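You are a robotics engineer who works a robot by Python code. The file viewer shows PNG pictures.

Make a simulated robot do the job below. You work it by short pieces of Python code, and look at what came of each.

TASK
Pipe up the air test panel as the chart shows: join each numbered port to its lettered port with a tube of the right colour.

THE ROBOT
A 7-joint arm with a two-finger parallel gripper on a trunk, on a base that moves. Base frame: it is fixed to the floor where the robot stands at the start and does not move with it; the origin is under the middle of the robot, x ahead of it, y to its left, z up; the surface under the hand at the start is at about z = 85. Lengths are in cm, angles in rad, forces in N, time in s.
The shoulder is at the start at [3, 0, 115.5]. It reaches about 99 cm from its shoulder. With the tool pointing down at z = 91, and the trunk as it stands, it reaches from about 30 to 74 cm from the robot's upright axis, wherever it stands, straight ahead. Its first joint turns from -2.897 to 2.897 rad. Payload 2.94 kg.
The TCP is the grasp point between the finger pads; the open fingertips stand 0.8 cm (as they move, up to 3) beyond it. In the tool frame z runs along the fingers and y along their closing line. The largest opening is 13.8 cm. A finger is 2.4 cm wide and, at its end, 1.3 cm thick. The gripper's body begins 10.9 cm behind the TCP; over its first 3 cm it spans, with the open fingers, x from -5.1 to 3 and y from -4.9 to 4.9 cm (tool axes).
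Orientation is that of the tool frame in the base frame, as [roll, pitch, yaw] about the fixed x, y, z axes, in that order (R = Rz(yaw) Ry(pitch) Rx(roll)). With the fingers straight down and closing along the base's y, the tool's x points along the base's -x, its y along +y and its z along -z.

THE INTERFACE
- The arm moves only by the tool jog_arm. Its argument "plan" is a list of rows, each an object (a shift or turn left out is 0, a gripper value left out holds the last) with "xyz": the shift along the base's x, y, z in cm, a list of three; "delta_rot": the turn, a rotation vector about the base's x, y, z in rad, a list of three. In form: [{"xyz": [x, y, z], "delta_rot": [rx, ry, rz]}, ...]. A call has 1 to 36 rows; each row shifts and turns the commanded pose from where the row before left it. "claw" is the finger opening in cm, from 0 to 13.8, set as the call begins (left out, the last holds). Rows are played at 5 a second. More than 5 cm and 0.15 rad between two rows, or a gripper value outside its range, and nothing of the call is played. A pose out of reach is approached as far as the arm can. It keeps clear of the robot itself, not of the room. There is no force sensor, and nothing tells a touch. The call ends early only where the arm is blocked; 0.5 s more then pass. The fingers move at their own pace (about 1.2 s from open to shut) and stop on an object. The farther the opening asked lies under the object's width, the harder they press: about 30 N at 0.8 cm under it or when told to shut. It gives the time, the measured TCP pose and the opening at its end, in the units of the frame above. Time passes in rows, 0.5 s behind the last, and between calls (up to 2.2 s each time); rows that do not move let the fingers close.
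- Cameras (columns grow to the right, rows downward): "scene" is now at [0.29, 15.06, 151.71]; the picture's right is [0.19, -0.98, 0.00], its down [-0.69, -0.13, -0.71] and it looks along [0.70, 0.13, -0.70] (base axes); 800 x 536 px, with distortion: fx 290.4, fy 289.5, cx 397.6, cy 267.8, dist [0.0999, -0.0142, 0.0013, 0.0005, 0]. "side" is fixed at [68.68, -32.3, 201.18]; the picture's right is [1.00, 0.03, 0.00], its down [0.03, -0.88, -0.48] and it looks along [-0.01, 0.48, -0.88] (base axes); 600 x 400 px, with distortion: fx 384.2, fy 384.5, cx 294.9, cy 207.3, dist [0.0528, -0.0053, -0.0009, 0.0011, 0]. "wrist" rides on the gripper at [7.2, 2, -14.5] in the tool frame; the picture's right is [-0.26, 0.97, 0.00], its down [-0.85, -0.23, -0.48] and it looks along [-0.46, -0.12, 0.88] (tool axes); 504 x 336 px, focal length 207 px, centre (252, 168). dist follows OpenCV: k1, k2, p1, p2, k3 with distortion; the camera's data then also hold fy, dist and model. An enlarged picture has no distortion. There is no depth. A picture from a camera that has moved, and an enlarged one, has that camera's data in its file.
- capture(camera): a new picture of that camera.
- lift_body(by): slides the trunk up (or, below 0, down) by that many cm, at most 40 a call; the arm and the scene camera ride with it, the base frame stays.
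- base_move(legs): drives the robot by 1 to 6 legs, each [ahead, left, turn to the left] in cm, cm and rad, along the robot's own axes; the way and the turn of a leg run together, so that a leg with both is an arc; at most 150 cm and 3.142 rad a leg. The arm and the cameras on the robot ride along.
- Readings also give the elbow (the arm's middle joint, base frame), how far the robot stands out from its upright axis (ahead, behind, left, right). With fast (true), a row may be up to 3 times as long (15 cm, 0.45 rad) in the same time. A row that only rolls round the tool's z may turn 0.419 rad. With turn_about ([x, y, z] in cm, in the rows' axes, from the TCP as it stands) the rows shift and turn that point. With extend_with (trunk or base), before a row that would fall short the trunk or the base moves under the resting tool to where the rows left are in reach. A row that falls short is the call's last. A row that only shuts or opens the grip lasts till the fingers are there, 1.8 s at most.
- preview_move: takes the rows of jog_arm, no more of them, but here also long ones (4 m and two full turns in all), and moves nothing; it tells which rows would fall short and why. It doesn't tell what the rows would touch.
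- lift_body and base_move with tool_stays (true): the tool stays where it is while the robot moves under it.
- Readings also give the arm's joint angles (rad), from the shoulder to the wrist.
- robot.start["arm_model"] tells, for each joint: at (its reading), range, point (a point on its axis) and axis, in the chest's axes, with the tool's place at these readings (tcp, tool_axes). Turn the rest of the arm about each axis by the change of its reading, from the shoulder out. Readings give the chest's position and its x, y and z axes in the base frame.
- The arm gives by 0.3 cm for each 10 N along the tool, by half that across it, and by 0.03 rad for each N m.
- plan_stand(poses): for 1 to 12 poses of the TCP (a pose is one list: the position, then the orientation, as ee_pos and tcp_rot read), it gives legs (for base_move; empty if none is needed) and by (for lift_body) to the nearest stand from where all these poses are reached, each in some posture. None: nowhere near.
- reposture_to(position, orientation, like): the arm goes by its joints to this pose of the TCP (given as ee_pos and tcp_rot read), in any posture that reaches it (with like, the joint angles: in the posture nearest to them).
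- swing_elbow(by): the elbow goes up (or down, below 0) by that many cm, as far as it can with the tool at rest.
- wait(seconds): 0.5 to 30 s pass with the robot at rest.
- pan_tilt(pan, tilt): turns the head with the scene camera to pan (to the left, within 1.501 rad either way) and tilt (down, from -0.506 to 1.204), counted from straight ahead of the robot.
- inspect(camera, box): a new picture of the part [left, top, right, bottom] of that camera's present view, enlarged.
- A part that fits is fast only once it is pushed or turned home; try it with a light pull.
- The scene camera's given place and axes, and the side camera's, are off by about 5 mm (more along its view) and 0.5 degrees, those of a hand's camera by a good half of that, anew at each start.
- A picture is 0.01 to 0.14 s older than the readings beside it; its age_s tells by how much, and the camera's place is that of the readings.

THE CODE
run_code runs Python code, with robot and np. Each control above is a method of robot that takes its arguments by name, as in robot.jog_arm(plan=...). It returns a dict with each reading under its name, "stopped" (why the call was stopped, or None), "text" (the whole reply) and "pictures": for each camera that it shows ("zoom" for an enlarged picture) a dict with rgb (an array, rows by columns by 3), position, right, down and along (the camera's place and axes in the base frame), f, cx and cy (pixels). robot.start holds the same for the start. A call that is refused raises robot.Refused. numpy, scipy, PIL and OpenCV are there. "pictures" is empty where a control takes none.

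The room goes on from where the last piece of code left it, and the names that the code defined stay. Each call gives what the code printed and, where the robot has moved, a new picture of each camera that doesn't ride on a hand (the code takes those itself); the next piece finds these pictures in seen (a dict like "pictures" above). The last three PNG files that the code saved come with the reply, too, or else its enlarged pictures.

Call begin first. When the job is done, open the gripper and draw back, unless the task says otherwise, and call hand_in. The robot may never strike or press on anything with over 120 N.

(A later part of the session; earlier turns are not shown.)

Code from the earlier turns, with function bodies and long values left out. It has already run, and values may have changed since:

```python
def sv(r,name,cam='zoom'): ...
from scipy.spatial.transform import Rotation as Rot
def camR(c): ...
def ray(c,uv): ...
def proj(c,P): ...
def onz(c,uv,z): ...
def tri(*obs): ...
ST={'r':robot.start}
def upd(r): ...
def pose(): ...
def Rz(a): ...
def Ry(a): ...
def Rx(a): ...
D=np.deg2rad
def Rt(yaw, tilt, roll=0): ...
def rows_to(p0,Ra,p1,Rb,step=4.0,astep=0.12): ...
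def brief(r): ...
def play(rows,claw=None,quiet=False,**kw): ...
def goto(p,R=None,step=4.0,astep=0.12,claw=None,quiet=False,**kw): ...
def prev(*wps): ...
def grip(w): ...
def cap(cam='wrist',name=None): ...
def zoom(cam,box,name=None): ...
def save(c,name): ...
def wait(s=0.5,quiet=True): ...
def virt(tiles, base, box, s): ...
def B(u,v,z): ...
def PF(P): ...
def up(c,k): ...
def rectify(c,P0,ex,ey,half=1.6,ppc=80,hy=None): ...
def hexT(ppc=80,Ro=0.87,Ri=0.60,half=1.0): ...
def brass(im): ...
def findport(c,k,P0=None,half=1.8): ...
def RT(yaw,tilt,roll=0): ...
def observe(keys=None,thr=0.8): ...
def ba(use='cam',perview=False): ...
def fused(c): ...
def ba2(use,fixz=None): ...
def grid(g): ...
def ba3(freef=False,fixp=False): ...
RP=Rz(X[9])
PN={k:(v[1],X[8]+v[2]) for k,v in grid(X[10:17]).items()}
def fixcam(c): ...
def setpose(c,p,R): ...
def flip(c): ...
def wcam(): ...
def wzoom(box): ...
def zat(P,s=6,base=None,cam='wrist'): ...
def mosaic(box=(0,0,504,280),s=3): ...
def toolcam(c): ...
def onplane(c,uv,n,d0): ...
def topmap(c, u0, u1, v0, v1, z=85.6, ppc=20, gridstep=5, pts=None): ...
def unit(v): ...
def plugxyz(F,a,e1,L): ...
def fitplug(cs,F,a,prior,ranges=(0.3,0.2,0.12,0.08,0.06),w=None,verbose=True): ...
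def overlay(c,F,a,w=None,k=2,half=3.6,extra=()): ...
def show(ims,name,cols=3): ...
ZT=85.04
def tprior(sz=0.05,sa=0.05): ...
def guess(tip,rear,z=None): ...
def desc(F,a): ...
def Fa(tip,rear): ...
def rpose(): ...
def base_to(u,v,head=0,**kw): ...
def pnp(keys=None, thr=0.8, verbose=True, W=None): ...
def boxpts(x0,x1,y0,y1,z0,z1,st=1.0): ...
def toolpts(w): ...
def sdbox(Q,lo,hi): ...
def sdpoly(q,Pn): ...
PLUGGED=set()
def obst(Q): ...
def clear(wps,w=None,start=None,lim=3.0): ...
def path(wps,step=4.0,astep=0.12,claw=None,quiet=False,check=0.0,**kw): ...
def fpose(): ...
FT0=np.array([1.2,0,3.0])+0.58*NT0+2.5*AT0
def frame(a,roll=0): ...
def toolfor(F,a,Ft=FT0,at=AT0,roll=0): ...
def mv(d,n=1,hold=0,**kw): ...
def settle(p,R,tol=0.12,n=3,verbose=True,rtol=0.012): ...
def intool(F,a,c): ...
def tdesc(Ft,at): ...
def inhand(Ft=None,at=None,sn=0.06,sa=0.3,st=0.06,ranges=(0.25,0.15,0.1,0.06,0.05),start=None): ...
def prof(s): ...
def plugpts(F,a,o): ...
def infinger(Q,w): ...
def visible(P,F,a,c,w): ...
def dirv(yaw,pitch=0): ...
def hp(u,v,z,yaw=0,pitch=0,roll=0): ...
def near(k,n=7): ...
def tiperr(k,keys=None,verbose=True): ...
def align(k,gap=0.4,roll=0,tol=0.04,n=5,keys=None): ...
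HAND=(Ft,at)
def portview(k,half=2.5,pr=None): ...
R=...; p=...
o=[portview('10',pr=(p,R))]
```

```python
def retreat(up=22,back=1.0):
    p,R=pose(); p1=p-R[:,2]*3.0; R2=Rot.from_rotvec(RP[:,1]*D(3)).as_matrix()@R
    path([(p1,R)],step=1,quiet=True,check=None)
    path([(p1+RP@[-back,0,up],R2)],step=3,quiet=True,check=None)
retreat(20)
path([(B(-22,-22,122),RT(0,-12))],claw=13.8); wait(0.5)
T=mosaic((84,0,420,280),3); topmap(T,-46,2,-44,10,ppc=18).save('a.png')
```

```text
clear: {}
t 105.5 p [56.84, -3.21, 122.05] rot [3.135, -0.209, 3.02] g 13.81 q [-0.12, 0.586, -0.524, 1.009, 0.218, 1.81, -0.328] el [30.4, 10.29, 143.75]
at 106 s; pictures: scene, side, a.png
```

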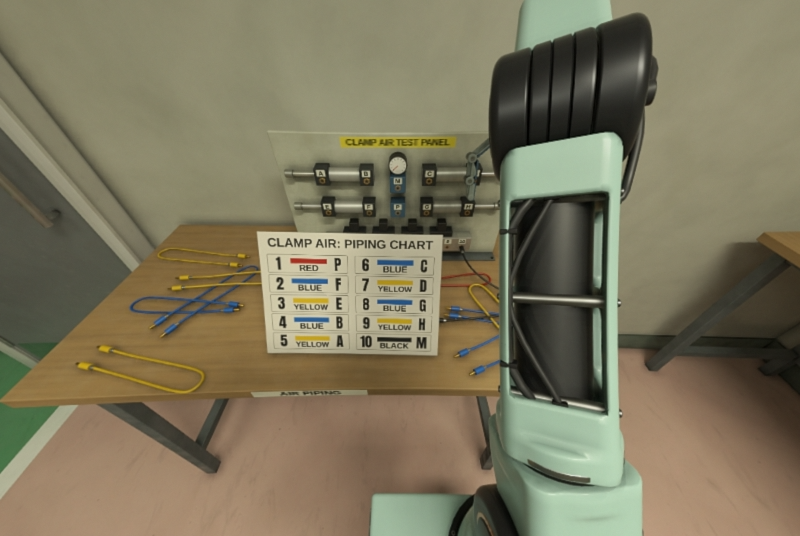

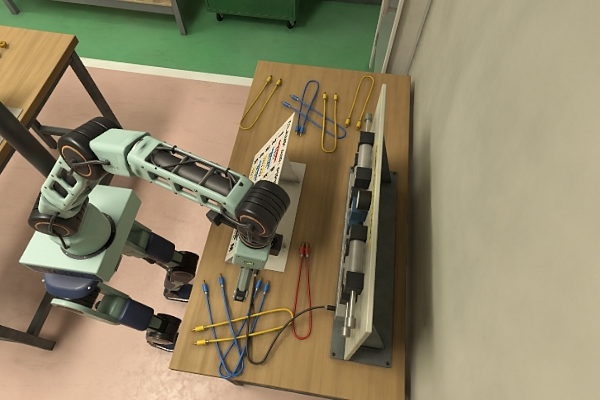

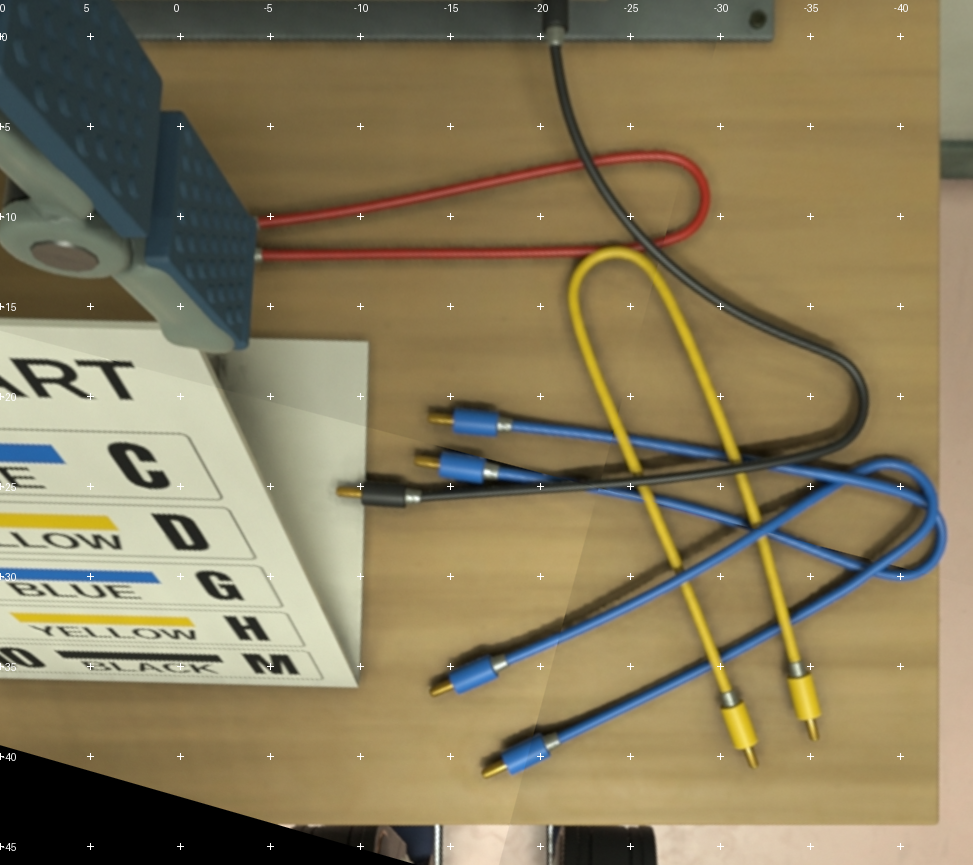

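```python
path([(B(-28,-18,130),RT(0,0))])
base_to(-75,27)
wps=[(B(-20,56,130),RT(0,-8)),(B(-18,58,124),RT(0,-12))]; prev(*wps); path(wps); wait(0.5)
T=mosaic((0,0,504,280),3); topmap(T,-46,22,26,86,ppc=16).save('a.png')
```

```text
clear: {}
t 107.1 p [51.27, 1.67, 129.79] rot [-3.136, 0.006, 3.02] g 13.81 q [-0.323, 0.194, -0.525, 1.307, 0.093, 1.66, -0.187] el [17.99, 12.25, 150.15]  
t 111.0 p [56.24, 41.87, 129.87] rot [-3.137, 0.003, 3.016] g 13.81 q [-0.321, 0.197, -0.525, 1.302, 0.094, 1.667, -0.19] el [23.45, 52.36, 150.54]  
base at [-74.986  27.751] -0.3338632418153322
would fall short: row 3, 4 (row 3: joint 6 at its end (1 is at the shoulder); short by 7.9 cm and 0.035 rad; no clear posture reaches the last pose from here; it does with the base 20.0 cm ahead and 0.0 to the left; it does with the tool turned by [0.314, -0.419, -0.07] rad about the base axes; with extend_with the robot looks for a place from which the rows are in reach)
clear: {}
t 113.5 p [65.23, 67.0, 129.72] rot [3.139, -0.104, 3.02] g 13.81 q [-0.367, 0.66, 0.045, 0.574, 0.017, 2.004, 0.405] el [37.26, 58.24, 142.11]
at 114 s; pictures: scene, side, a.png
```

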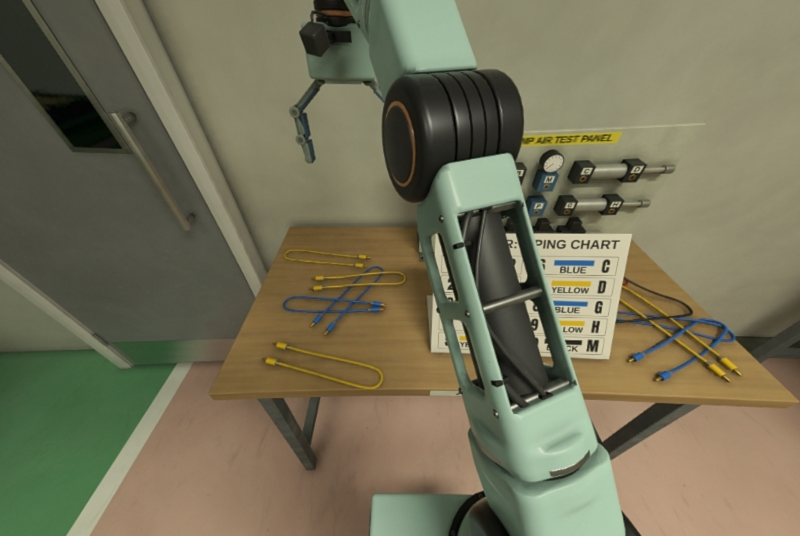

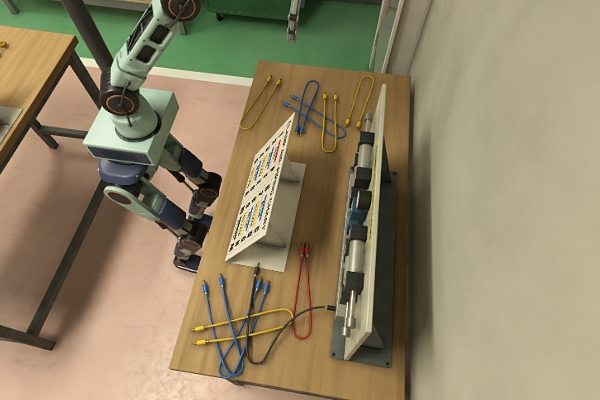

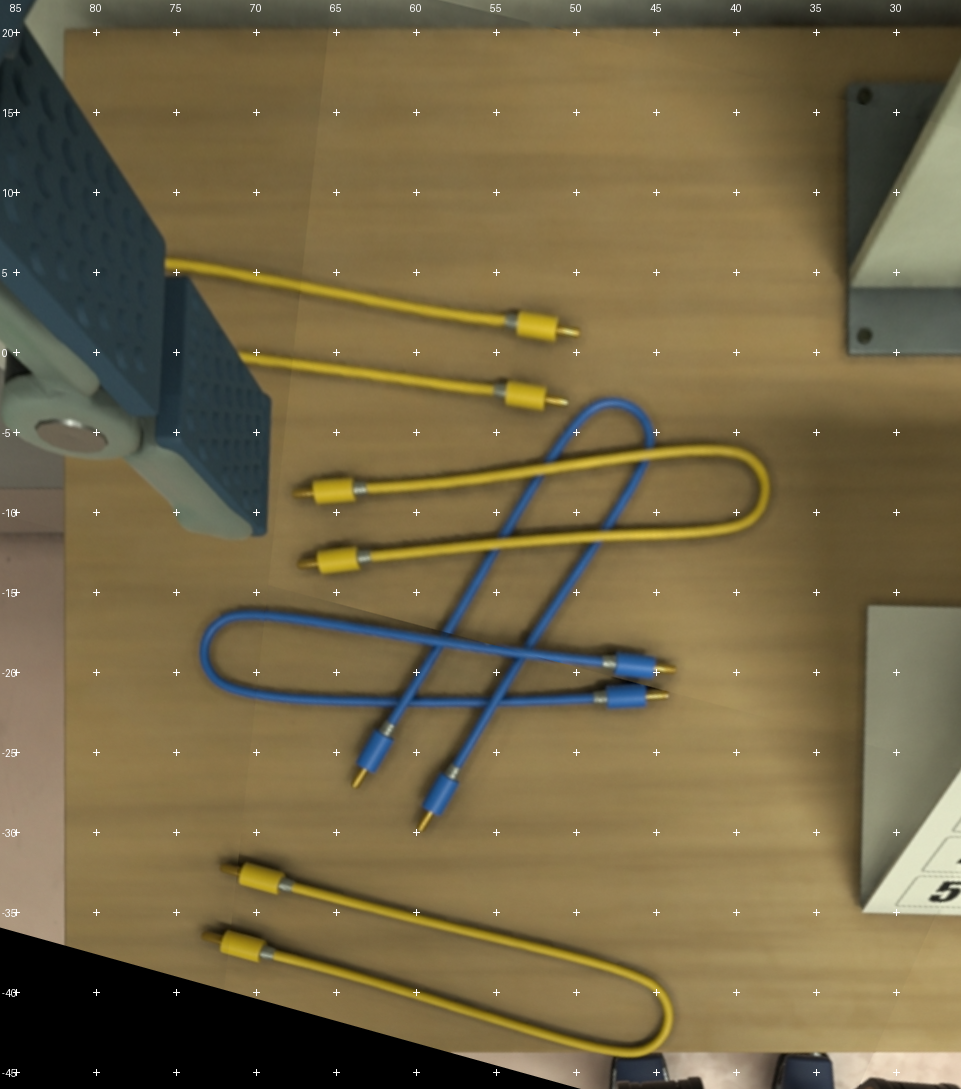

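```python
def path(wps,step=4.0,astep=0.12,claw=None,quiet=False,check=0.0,pv=True,**kw):
    wps=[(np.array(p,float),R) for p,R in wps]
    if check is not None and clear(wps,claw,lim=2.0)<check: raise RuntimeError('too close')
    p0,Ra=pose(); rows=[]; big=[]
    for p,R in wps: rows+=rows_to(p0,Ra,p,R,step,astep); big+=rows_to(p0,Ra,p,R,15,0.4); p0,Ra=p,R
    if pv:
        t=robot.preview_move(plan=big)['text']
        if 'every row is in reach' not in t: raise RuntimeError(t)
    r=play(rows,claw,quiet,**kw)
    if r['stopped']: raise RuntimeError('stopped: %s'%r['stopped'])
    if np.linalg.norm(pose()[0]-p0)>1.5: print(r['text']); raise RuntimeError('fell short')
    return r
def tprior(sz=0.05,sa=0.08,z0=None):
    z0=ZT if z0 is None else z0
    return lambda F,a: np.array([((F-1.2*a)[2]-z0-0.7-1.1*np.hypot(a[2],0.01))/sz,a[2]/sa])
def lookplug(F,a,sz=0.05,extra=(),ranges=(0.5,0.35,0.2,0.12,0.08,0.06),z0=None):
    z=zat(F-0.9*a,6); z['w']=ST['r']['grip_width']
    F,a=fitplug([z]+list(extra),F,a,tprior(sz,z0=z0),ranges); print('  ',desc(F,a)); return F,a,z
def hover(F,a,via=(),h=6,op=3.4,roll=0,**kw):
    p,R=toolfor(F,a,roll=roll); path(list(via)+[(p+[0,0,h+10],R),(p+[0,0,h],R)],claw=op,quiet=True); wait(0.5)
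    return lookplug(F,a,**kw)
def grasppose(F,a,roll=0,dL=0):
    p,R=toolfor(F+dL*a,a,roll=roll); w=ST['r']['grip_width']
    low=min((p+R@np.array([x,y,3.0]))[2] for x in (-1.2,1.2) for y in (-w/2-1.0,w/2+1.0))
    if low<ZT+0.1: p=p+[0,0,ZT+0.1-low]
    return p,R
def grab(F,a,roll=0,sz=0.05,z0=None,lift=4):
    global HAND
    p,R=grasppose(F,a,roll); path([(p+[0,0,1.8],R)],step=1.5,quiet=True,check=None); settle(p+[0,0,1.8],R,verbose=False)
    F,a,z1=lookplug(F,a,sz,ranges=(0.25,0.15,0.1,0.06),z0=z0); o=[overlay(z1,F,a)]
    p,R=grasppose(F,a,roll); path([(p+[0,0,0.1],R)],step=0.7,quiet=True,check=None); settle(p,R,tol=0.1,verbose=False)
    F,a,z2=lookplug(F,a,sz,ranges=(0.25,0.15,0.1,0.06),z0=z0); Ft,at=intool(F,a,z2); print('   before closing',tdesc(Ft,at)); o.append(overlay(z2,F,a))
    if abs(Ft[1])>0.35 or np.linalg.norm(Ft-FT0)>0.5: show(o,'a.png'); raise RuntimeError('not centred')
    r=play([{'xyz':[0,0,0]}],claw=0,quiet=True); print('   grip',r['grip_width'])
    if not 1.25<r['grip_width']<1.5: show(o,'a.png'); raise RuntimeError('bad grip')
    mv((0,0,lift),3,1); Ft[1]=0; at[1]=0; ST['prior']=(Ft,unit(at))
    Ft,at,z=inhand(*ST['prior']); HAND=(Ft,at); o.append(overlay(z,Ft,at,half=2.5)); show(o,'a.png')
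base_to(-75,45)
F,a=Fa((-8.8,67.6),(-8.5,63.1)); F,a,z=lookplug(F,a); o=[overlay(z,F,a)]
F,a,z=hover(F,a,via=[(B(-14,60,125),RT(45,10))]); o.append(overlay(z,F,a)); show(o,'b.png'); brief(ST['r'])
```

```text
t 116.2 p [67.25, 83.82, 129.85] rot [3.138, -0.105, 3.02] g 13.81 q [-0.367, 0.656, 0.042, 0.581, 0.019, 2.0, 0.403] el [39.33, 75.23, 142.14]  
base at [-74.955  44.612] -0.12563309285451751
fit n 81 med err 0.008 out 0 sd [0.017 0.006 0.05  0.011 0.015]
   F [-8.67 66.25 85.76] yaw 94.2 pitch 0.1
clear: {}
fit n 79 med err 0.007 out 4 sd [0.008 0.03  0.041 0.004 0.007]
   F [-8.65 66.18 85.75] yaw 94.1 pitch 0.1
t 120.8 p [80.66, 80.61, 94.26] rot [-3.14, 0.347, -1.617] g 3.39 q [0.024, 1.028, 0.382, 1.03, 0.023, 1.082, -1.485] el [47.52, 65.67, 131.63]
at 121 s; pictures: scene, side, b.png
```

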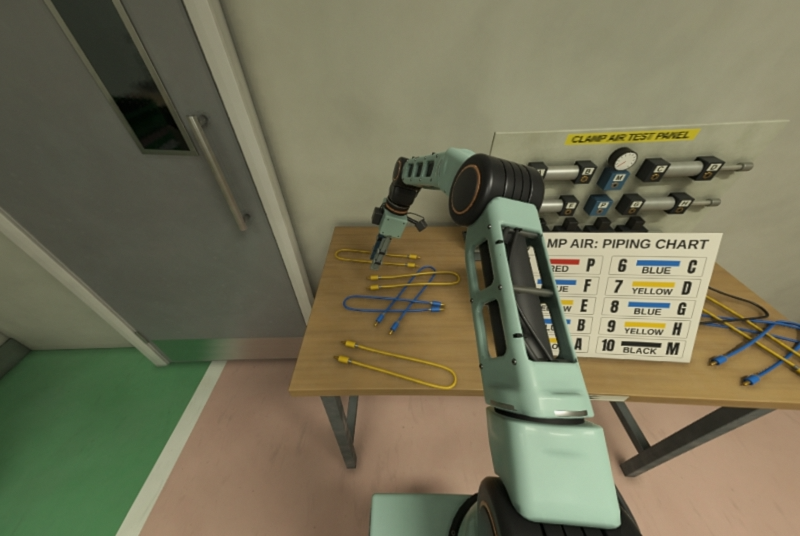

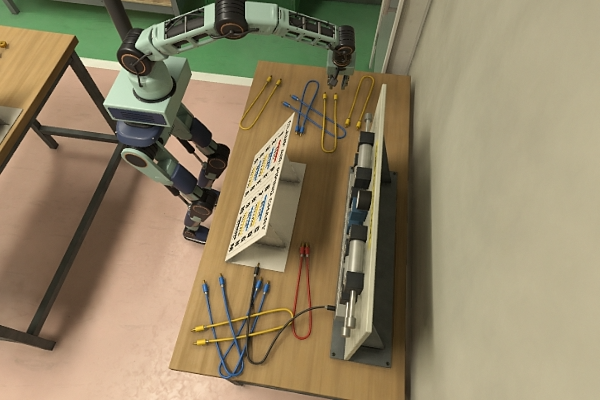

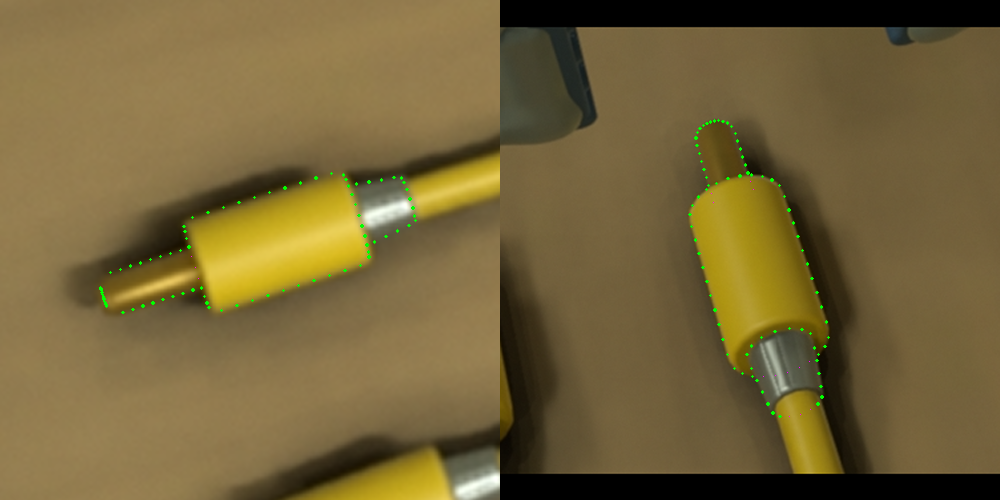

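```python
grab(F,a)
r=upd(robot.lift_body(by=7,tool_stays=True)); brief(r)
wps=[hp(-9,62,102,94,5),hp(-10,59,116,70,20),hp(-10,57,128,30,30),hp(-8,54,138,-20,30)]
path(wps,step=2,astep=0.08); wait(1)
save(zoom('scene',[250,150,520,400]),'b.png')
```

```text
fit n 77 med err 0.006 out 3 sd [0.009 0.039 0.041 0.004 0.006]
   F [-8.62 66.2  85.73] yaw 94.2 pitch -0.2
fit n 77 med err 0.008 out 2 sd [0.009 0.043 0.04  0.004 0.006]
   F [-8.55 66.14 85.72] yaw 94.2 pitch -0.3
   before closing Ft [-1.34  0.01  3.32] tilt 20.2 yaw -0.2
   grip 1.44
fit n 50 med err 0.009 out 3 sd [0.036 0.012 0.066 0.007 0.008]
Ft [-1.39  0.03  3.38] tilt 19.4 yaw 0.5 tip [-2.71  0.04  3.85]
t 128.1 p [80.73, 80.41, 92.34] rot [-3.139, 0.347, -1.615] g 1.44 q [0.021, 1.161, 0.363, 1.038, 0.017, 0.949, -1.532] el [49.64, 65.47, 134.12]  
clear: {}
t 135.3 p [76.66, 72.1, 139.36] rot [3.139, 0.859, 2.657] g 1.44 q [-0.105, 0.19, 0.36, 1.497, -0.815, 0.949, 1.108] el [25.19, 70.0, 157.26]
at 136 s; pictures: scene, side, a.png, b.png
```

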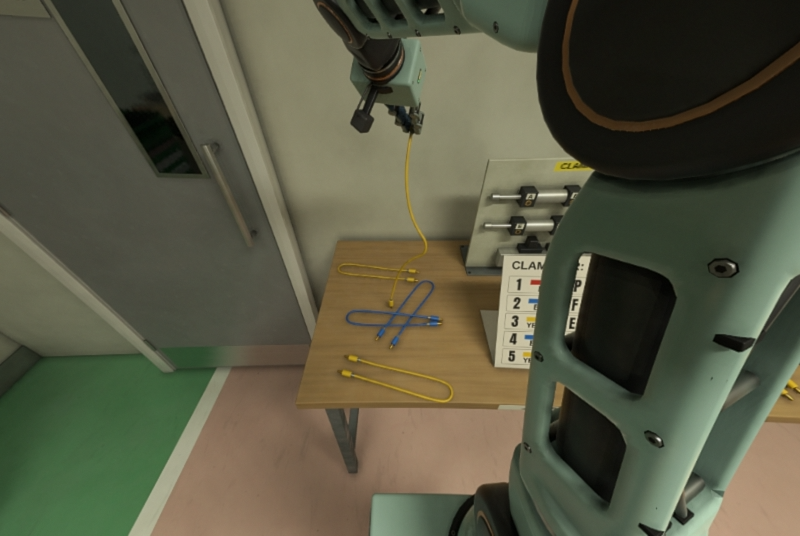

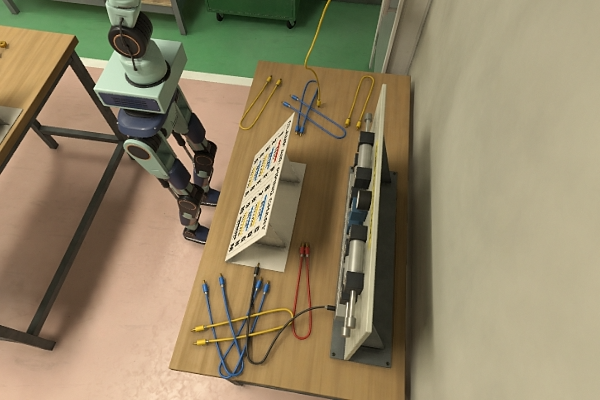

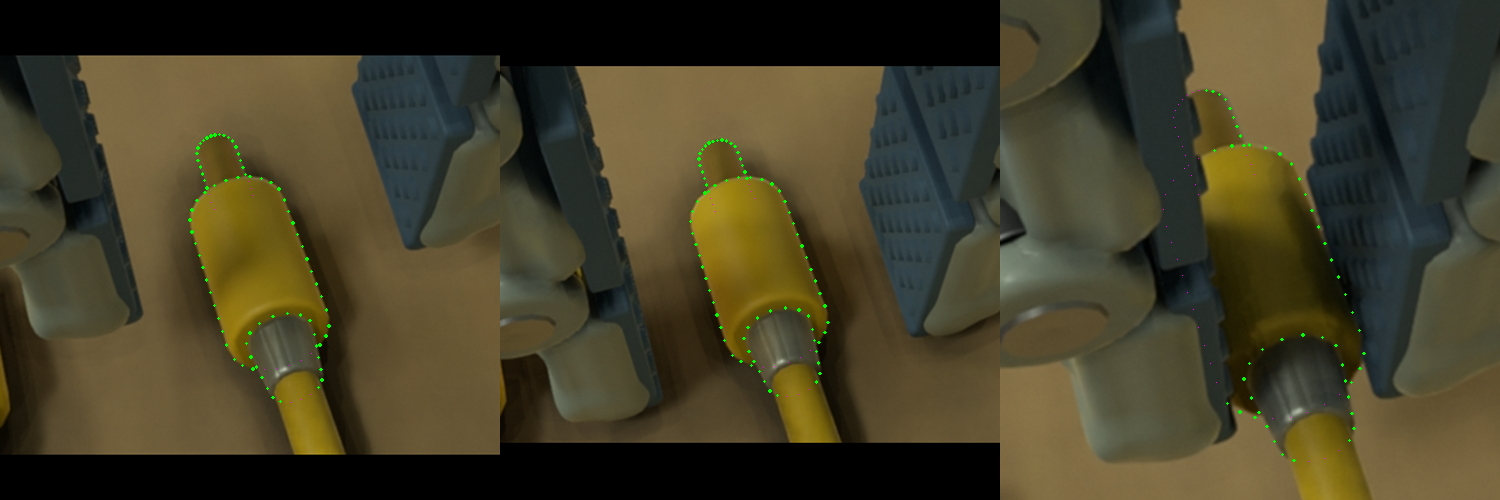

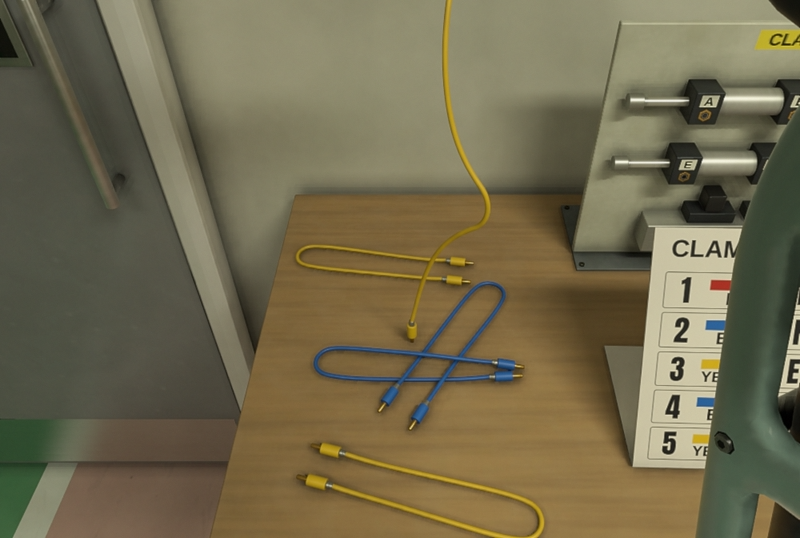

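```python
path([hp(-5,57,140,-25,30)],step=2,quiet=True)
base_to(-75,22); wait(1)
wps=[hp(-2,35,139.5,-30,30),hp(-2,35,136,-30,30),hp(-4,28,130,-35,25),hp(-5,19,121,-35,15),hp(-4,11,112,-25,0),hp(-2.4,5,104,-8,-4),hp(-2.3,2.3,98,0,-4),hp(-2.3,2.3,92.5,0,0)]
path(wps[:1],step=2,quiet=True); wait(1)
path(wps[1:],step=1.5,astep=0.06); wait(0.5)
save(zoom('side',[250,60,420,260]),'b.png'); save(flip(wcam()),'a.png')
```

```text
clear: {}
t 140.2 p [77.54, 52.18, 141.01] rot [3.123, 0.859, 2.556] g 1.44 q [-0.213, 0.36, 0.36, 1.225, -0.888, 1.14, 1.168] el [27.86, 49.48, 155.42]  
base at [-75.155  22.269] -0.5072735982817607
clear: {}
clear: {'cam-chart': (0.62, 6)}
t 154.1 p [76.75, 18.81, 95.23] rot [3.141, 0.339, 3.016] g 1.44 q [0.611, 1.052, 0.52, 1.248, -0.539, 0.639, -0.017] el [37.3, 25.98, 138.02]
at 155 s; pictures: scene, side, b.png, a.png
```

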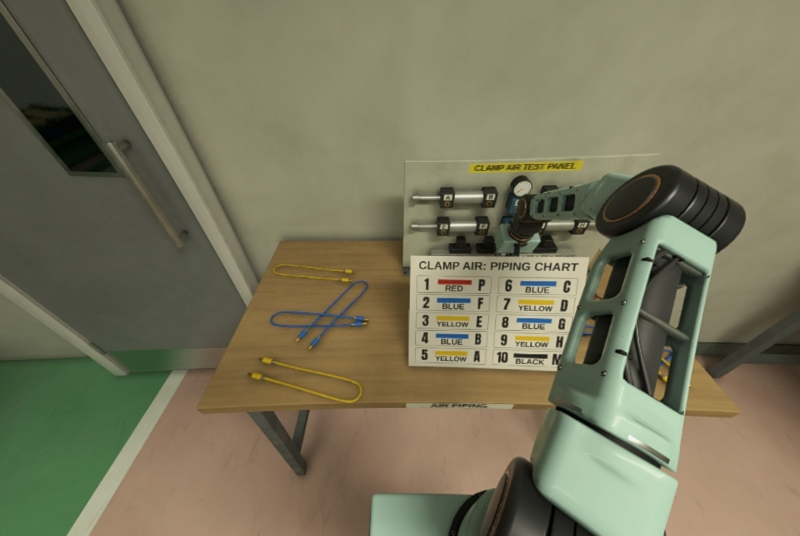

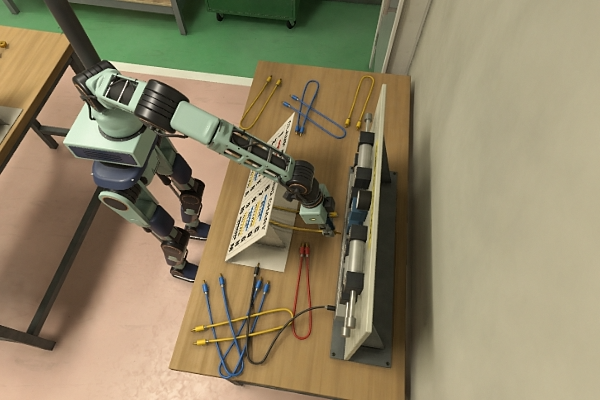

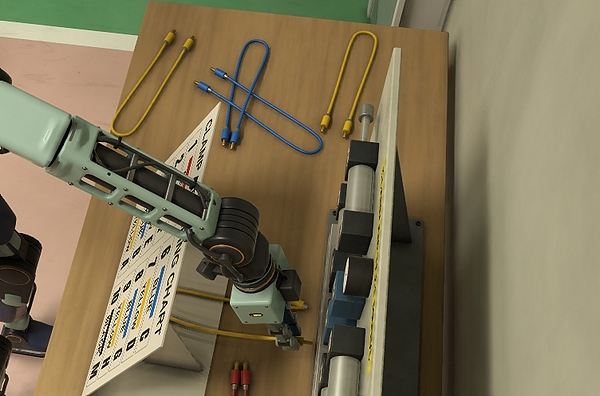

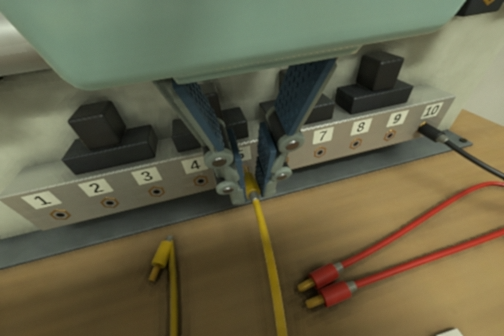

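```python
W=wcam(); Wf=flip(W); P=onz(Wf,(163,255),86)
a1=zat(P,4,W); a2=zat(P,8,cam='side'); print(PF(P))
show([a1['rgb'],a2['rgb']],'a.png')
```

```text
[-4.326 12.428 86.   ]
at 155 s; pictures: a.png
```

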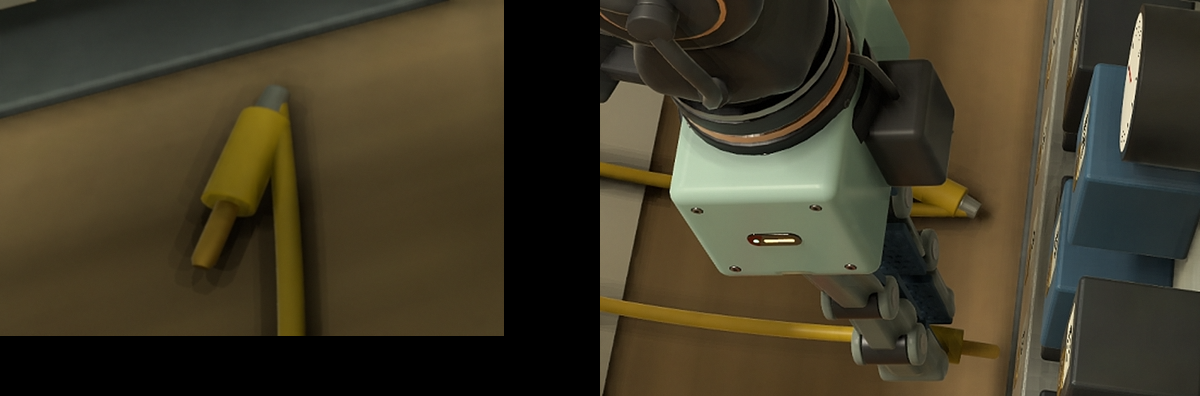

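```python
wps=[hp(-2.3,2.3,98,0,-4),hp(-2.4,4,104,0,-4),hp(-4,7,112,0,0),hp(-5,9,120,0,10)]
path(wps,step=1.5,astep=0.06); wait(1)
a1=zoom('side',[270,130,390,250])
path([hp(-6,14,130,-15,25),hp(-6,22,140,-25,30)],step=1.5,astep=0.06); wait(1.5)
show([a1['rgb'],zoom('side',[270,100,390,250])['rgb']],'b.png'); save(flip(wcam()),'a.png')
```

```text
clear: {'cam-chart': (0.6, 0)}
t 159.1 p [74.45, 25.77, 122.21] rot [-3.139, 0.517, 3.011] g 1.44 q [0.738, 0.517, 0.712, 1.466, -0.351, 0.771, 0.01] el [26.98, 33.11, 152.4]  
clear: {}
t 164.1 p [75.14, 40.61, 141.24] rot [3.129, 0.867, 2.566] g 1.44 q [0.199, 0.215, 0.527, 1.438, -0.808, 0.939, 1.018] el [22.97, 45.14, 157.32]
at 166 s; pictures: scene, side, b.png, a.png
```

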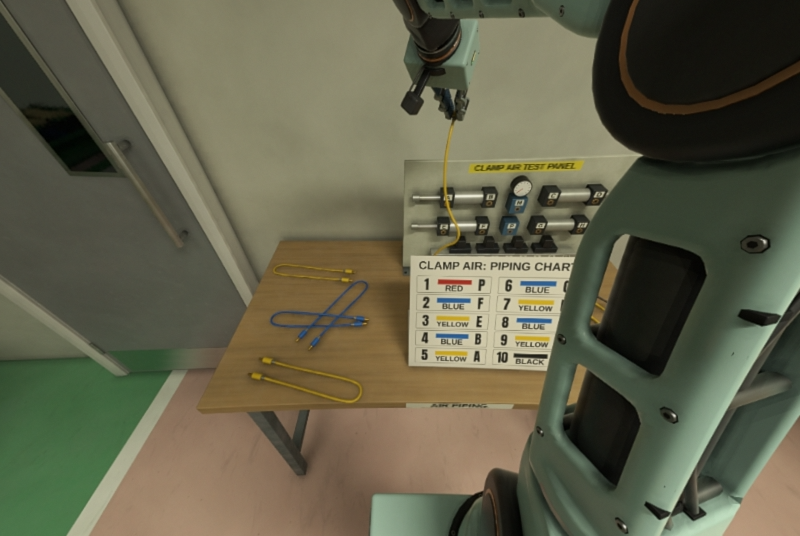

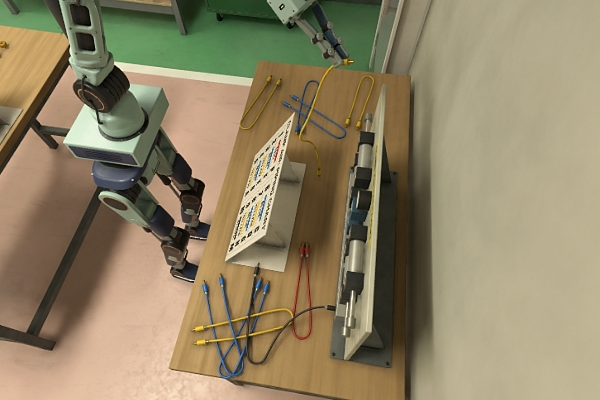

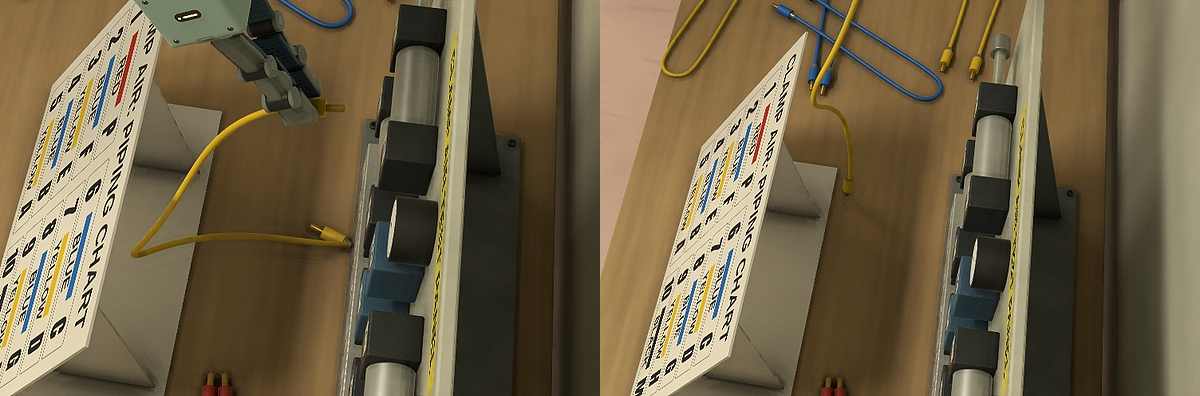

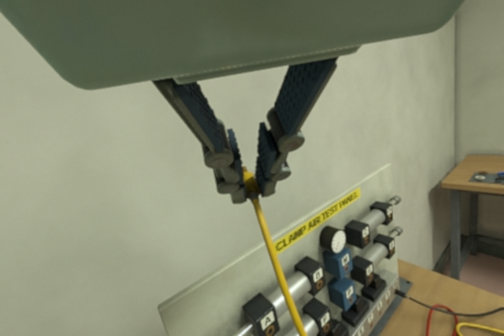

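```python
path([hp(-5,30,140,20,30),hp(-4,35,140,70,30)],step=2,astep=0.07,quiet=True); wait(1.5)
path([hp(-4,35,137.5,70,30),hp(-4,28,132,70,25),hp(-5,20,122,70,10)],step=1.5,astep=0.06); wait(0.5)
a1=zoom('side',[270,100,390,250])
path([hp(-4,16,112,35,0),hp(-2.4,12,104,5,-4),hp(-2.3,11.5,98,0,-4),hp(-2.3,11.5,92,0,0)],step=1.5,astep=0.06); wait(0.5)
show([a1['rgb'],zoom('side',[270,130,390,250])['rgb']],'b.png'); save(flip(wcam()),'a.png')
```

```text
clear: {}
clear: {}
t 179.3 p [77.49, 33.74, 124.45] rot [3.14, 0.511, -2.053] g 1.44 q [0.567, 0.951, 0.911, 0.716, -0.218, 1.511, -1.227] el [37.5, 29.21, 141.4]  
clear: {'cam-chart': (0.79, 3)}
t 186.7 p [77.87, 27.94, 94.58] rot [3.135, 0.337, 3.008] g 1.44 q [0.367, 0.955, 0.309, 1.374, -0.347, 0.524, 0.049] el [40.22, 32.97, 140.59]
at 187 s; pictures: scene, side, b.png, a.png
```

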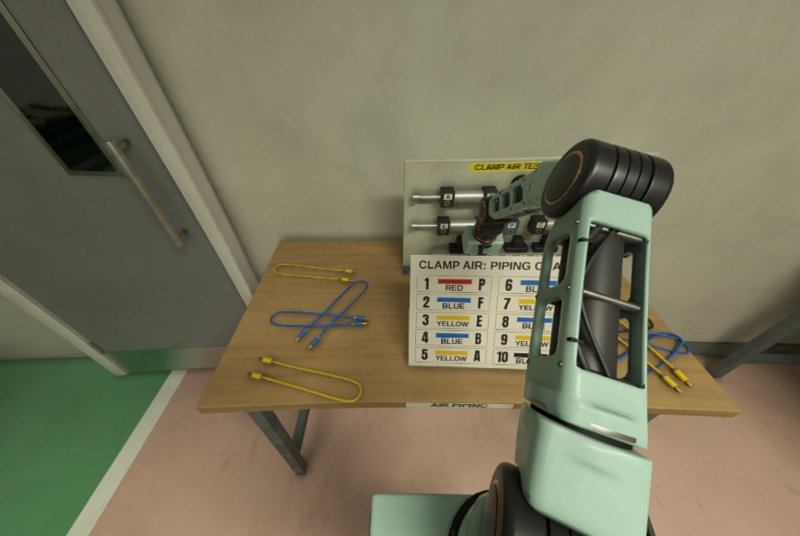

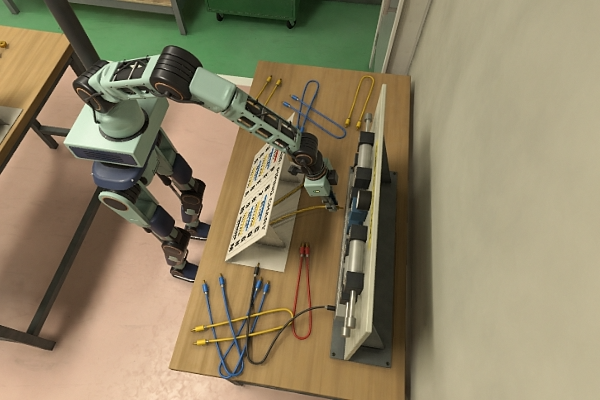

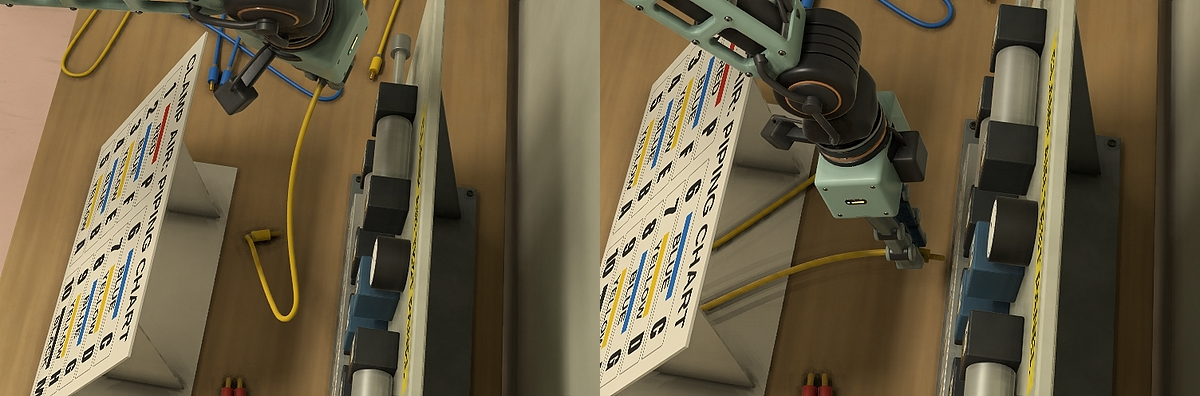

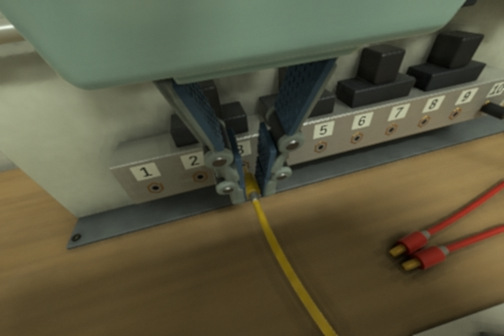

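```python
def slipcheck(k):
    # refit the held plug from sleeve and ferrule only
    Ft,at=HAND; W=wcam(); z=toolcam(zat(W['p']+W['R']@(Ft-0.9*at),6,W)); z['w']=1.4; z['nopin']=True
    nt=np.cross(at,[0,1,0]); pr=lambda F,a: np.array([(F[1]-Ft[1])/0.03,(a[1]-at[1])/0.01,(F-Ft)@nt/0.02,(F-Ft)@at/0.3,(a@nt)/0.02])
    F,a=fitplug([z],Ft,at,pr,(0.15,0.1,0.05),verbose=False); return float((F-Ft)@at)
_vis=visible
def visible(P,F,a,c,w):
    ok=_vis(P,F,a,c,w)
    if c.get('nopin'): ok&=((P-F)@a<0.05)
    return ok
def insert(k,roll=0,keys=None,op=2.7,refit=True):
    global HAND
    o=[]
    if refit:
        Ft,at,z=inhand(*ST['prior'],start=HAND); HAND=(Ft,at)
    keys=keys or near(k,9)
    e=align(k,roll=roll,keys=keys); e,p,R=tiperr(k,keys); o.append(portview(k,pr=(p,R)))
    if np.hypot(e[1],e[2])>0.08 or e[0]>-0.15: show(o,'a.png'); raise RuntimeError('not aligned')
    cmd=e[0]
    d=0.3-e[0]; mv((d,0,0),3,1); cmd+=d; e,p,R=tiperr(k,keys,False); sl=slipcheck(k); o.append(portview(k,pr=(p,R))); print('   lag %.2f slip %.2f'%(cmd-e[0],sl))
    if e[0]+sl<0.13 or abs(sl)>0.1: mv((-0.7,0,0),2,1); show(o,'a.png'); raise RuntimeError('did not enter')
    for d in (0.6,0.5,0.35,0.2,0.15):
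        mv((d,0,0),2,1); cmd+=d; e,p,R=tiperr(k,keys,False); sl=slipcheck(k); print('   lag %.2f slip %.2f'%(cmd-e[0],sl))
        if abs(sl)>0.15: show(o+[portview(k,pr=(p,R))],'a.png'); raise RuntimeError('slipped')
        if e[0]+sl>1.33 and cmd>1.85: break
    if e[0]+sl<1.33: show(o+[portview(k,pr=(p,R))],'a.png'); raise RuntimeError('not home')
    home=e[0]; mv((home-cmd-0.17,0,0),2,1); e,p,R=tiperr(k,keys,False); print('   pull test: moved %.2f'%(e[0]-home))
    mv((0.2,0,0),1,1)
    if e[0]<home-0.09: show(o+[portview(k,pr=(p,R))],'a.png'); raise RuntimeError('came out')
    play([{'xyz':[0,0,0]}],claw=op,quiet=True); PLUGGED.add(k); p,R,n=pnp(keys,verbose=False); o.append(portview(k,pr=(p,R))); show(o,'a.png'); print('PLUGGED',sorted(PLUGGED))
insert('3')
```

```text
fit n 50 med err 0.009 out 0 sd [0.036 0.011 0.065 0.007 0.008]
Ft [-1.37  0.    3.38] tilt 18.4 yaw 0.1 tip [-2.7   0.01  3.82]
  tip-port uvz [-1.022  0.032  0.761] yaw -0.4 pitch 0.9 n 4
  tip-port uvz [-0.392 -0.04  -0.024] yaw 0.1 pitch 0.0 n 4
  tip-port uvz [-0.369 -0.033  0.024] yaw 0.1 pitch -0.0 n 4
  tip-port uvz [-0.361  0.07   0.01 ] yaw 0.1 pitch 0.0 n 4
  tip-port uvz [-0.357 -0.035  0.005] yaw 0.1 pitch -0.0 n 4
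pnp ['2', '1', '5', '6'] d(uvz) [-0.097 -0.006 -0.016] mrad [-0.7  0.1  0.2] rms 0.24
  tip-port uvz [-0.357 -0.035  0.005] yaw 0.1 pitch -0.0 n 4
  tip-port uvz [0.237 0.005 0.075] yaw 0.1 pitch -0.1 n 4
   lag 0.06 slip 0.04
  tip-port uvz [0.734 0.01  0.039] yaw 0.1 pitch -0.2 n 4
   lag 0.17 slip 0.05
  tip-port uvz [0.935 0.012 0.006] yaw 0.1 pitch -0.7 n 4
   lag 0.46 slip 0.06
  tip-port uvz [ 1.342  0.016 -0.049] yaw 0.1 pitch -0.8 n 4
   lag 0.41 slip 0.08
  tip-port uvz [ 1.422  0.01  -0.051] yaw 0.1 pitch -0.7 n 4
   lag 0.53 slip 0.08
  tip-port uvz [ 1.417  0.018 -0.011] yaw 0.0 pitch 0.0 n 4
   pull test: moved -0.01
PLUGGED ['10', '3']
at 195 s; pictures: scene, side, a.png
```

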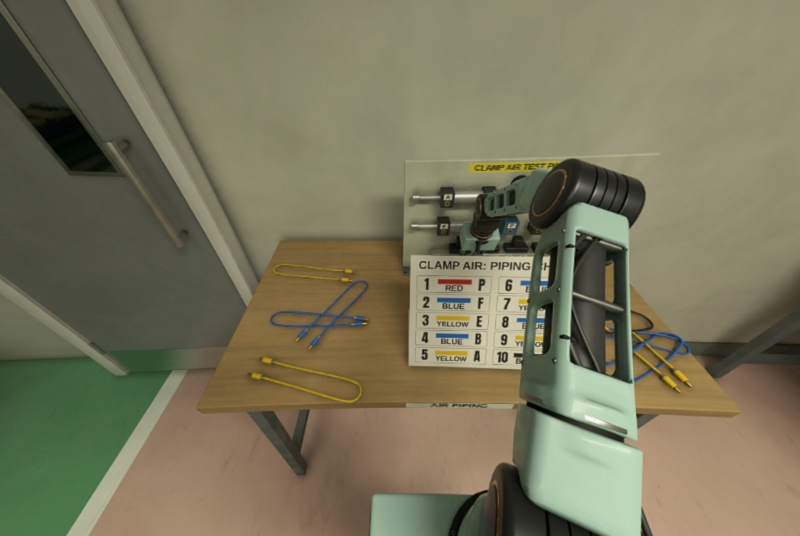

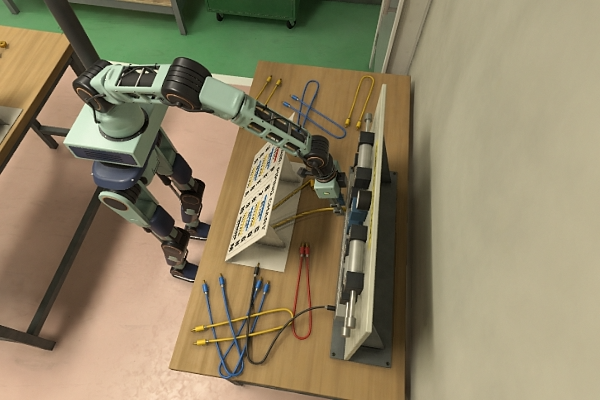

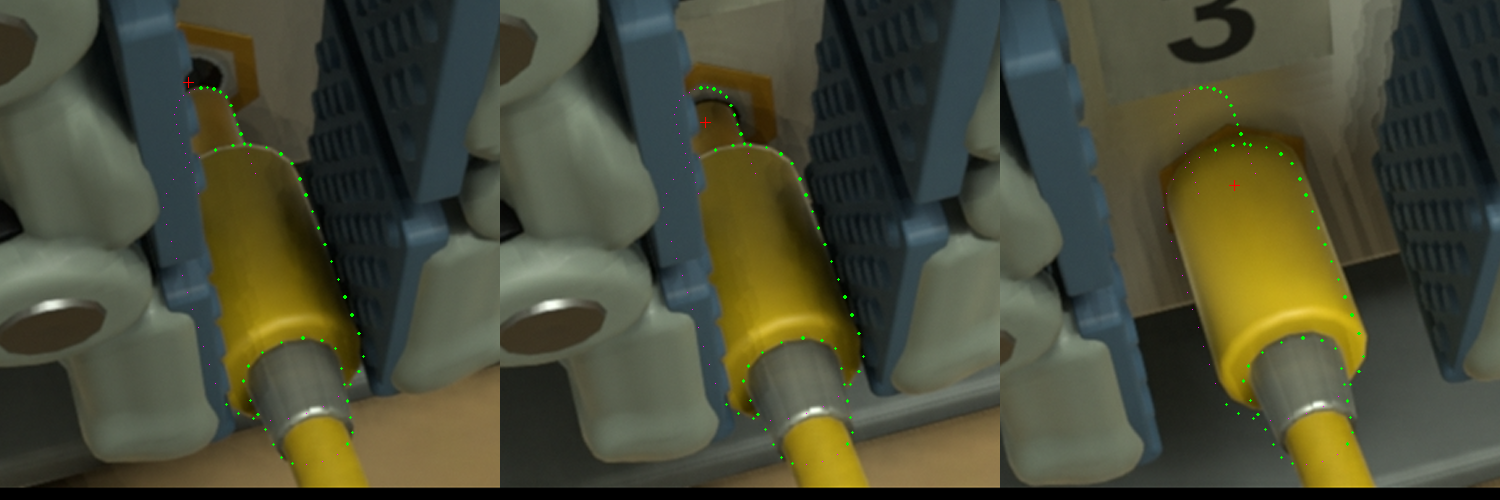

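```python
def retreat(k,up=22,roll=0,pitch=-3):
    v,z=PN[k]; s,c=-np.sin(D(roll)),np.cos(D(roll))
    wps=[hp(-1.0,v+3*s,z+3*c,roll=roll),hp(-1.8,v+7*s,z+7*c,0,pitch,roll),hp(-2.2,v+up*s*0.6,z+up,0,pitch,roll*0.5)]
    path(wps,step=1.5,quiet=True,check=-0.1)
retreat('3',20)
path([(B(-10,20,118),RT(0,0))],claw=13.8); wait(0.5)
T=mosaic((84,0,420,280),3); topmap(T,-24,2,-10,40,ppc=18).save('a.png')
```

```text
clear: {'tip-panel': (0.61, 0), 'tip-plugs': (-0.26, 0), 'fing2-panel': (1.17, 0), 'body-panel': (1.3, 0), 'cam-chart': (1.89, 1)}
Traceback (most recent call last):
  File "code45", line 5, in <module>
    retreat('3',20)
    ~~~~~~~^^^^^^^^
  File "code45", line 4, in retreat
    path(wps,step=1.5,quiet=True,check=-0.1)
    ~~~~^^^^^^^^^^^^^^^^^^^^^^^^^^^^^^^^^^^^
  File "code38", line 3, in path
    if check is not None and clear(wps,claw,lim=2.0)<check: raise RuntimeError('too close')
                                                            ^^^^^^^^^^^^^^^^^^^^^^^^^^^^^^^
RuntimeError: too close
at 195 s; pictures: none, as the robot has not moved
```

```python
def retreat(k,up=22,roll=0,pitch=-3):
    v,z=PN[k]; s,c=-np.sin(D(roll)),np.cos(D(roll))
    wps=[hp(-1.0,v+3*s,z+3*c,roll=roll),hp(-1.8,v+7*s,z+7*c,0,pitch,roll),hp(-2.2,v+up*s*0.6,z+up,0,pitch,roll*0.5)]
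    if clear(wps[1:],start=wps[0],lim=1.5)<0: raise RuntimeError('too close')
    path(wps,step=1.5,quiet=True,check=None)
retreat('3',20)
path([(B(-10,20,118),RT(0,0))],claw=13.8); wait(0.5)
T=mosaic((84,0,420,280),3); topmap(T,-24,2,-10,40,ppc=18).save('a.png')
```

```text
clear: {'tip-panel': (1.47, 0)}
clear: {}
t 199.8 p [73.87, 37.41, 118.13] rot [-3.141, -0.001, 3.017] g 13.75 q [0.202, 0.775, 0.38, 0.951, -0.265, 1.459, 0.099] el [38.92, 39.4, 146.33]
at 200 s; pictures: scene, side, a.png
```

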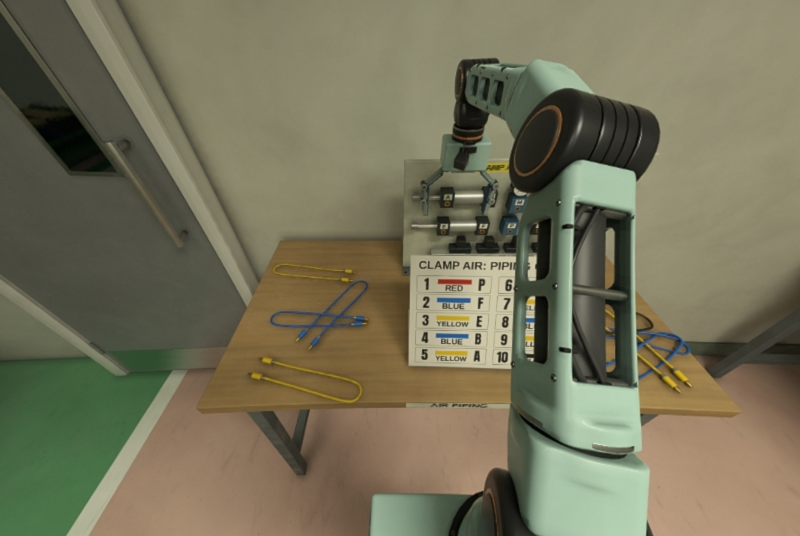

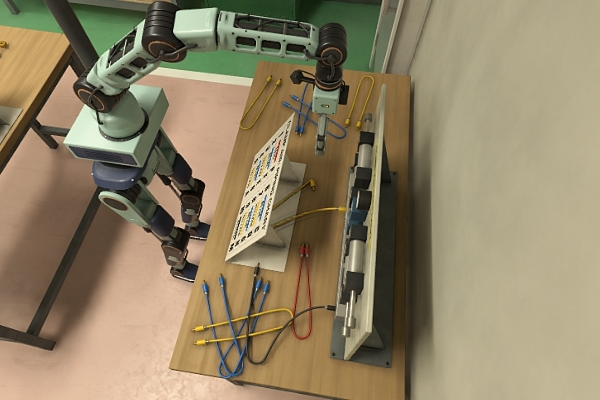

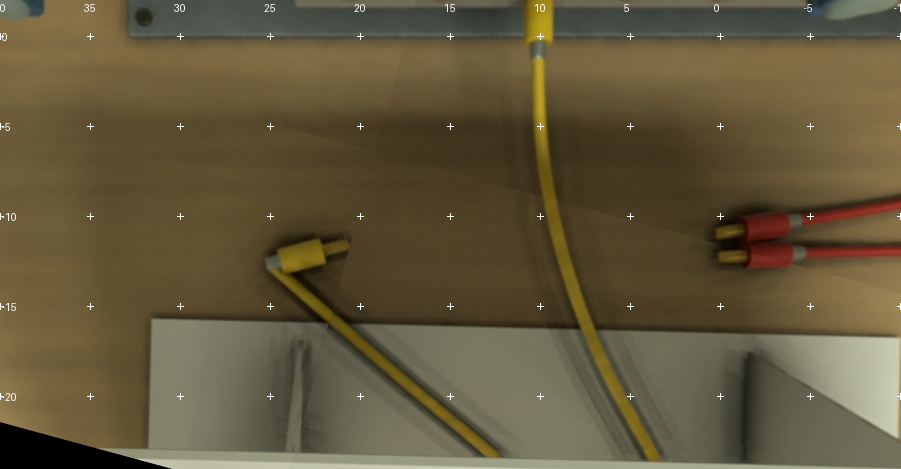

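```python
F,a=Fa((-11.6,20.6),(-12.6,25.2)); F,a,z=lookplug(F,a); o=[overlay(z,F,a)]
a=unit([a[0],a[1],0])
VH=(np.array([0.1,0,2.42]),np.array([-1.,0,0]))
p,R=toolfor(F,a,*VH)
path([(B(-11,22,118),RT(-77,0)),(p+[0,0,12],R),(p+[0,0,3],R)],claw=2.6,step=2.5,quiet=True); settle(p+[0,0,3],R)
F,a,z=lookplug(F,a); o.append(overlay(z,F,a)); show(o,'a.png')
```

```text
fit n 81 med err 0.01 out 0 sd [0.008 0.006 0.054 0.009 0.014]
   F [-11.9   22.1   85.89] yaw -75.7 pitch 2.5
clear: {}
 err [0.14 0.47 0.18] [-2.  2. -3.]; err [ 0.01  0.18 -0.05] [-2.  3. -3.]; err [-0.13  0.12 -0.04] [-2.  4. -3.]; err [ 0.03 -0.12  0.1 ] [-2.  2. -3.];
fit n 81 med err 0.004 out 2 sd [0.005 0.015 0.039 0.004 0.01 ]
   F [-11.96  22.23  85.83] yaw -75.2 pitch 2.0
at 207 s; pictures: scene, side, a.png
```

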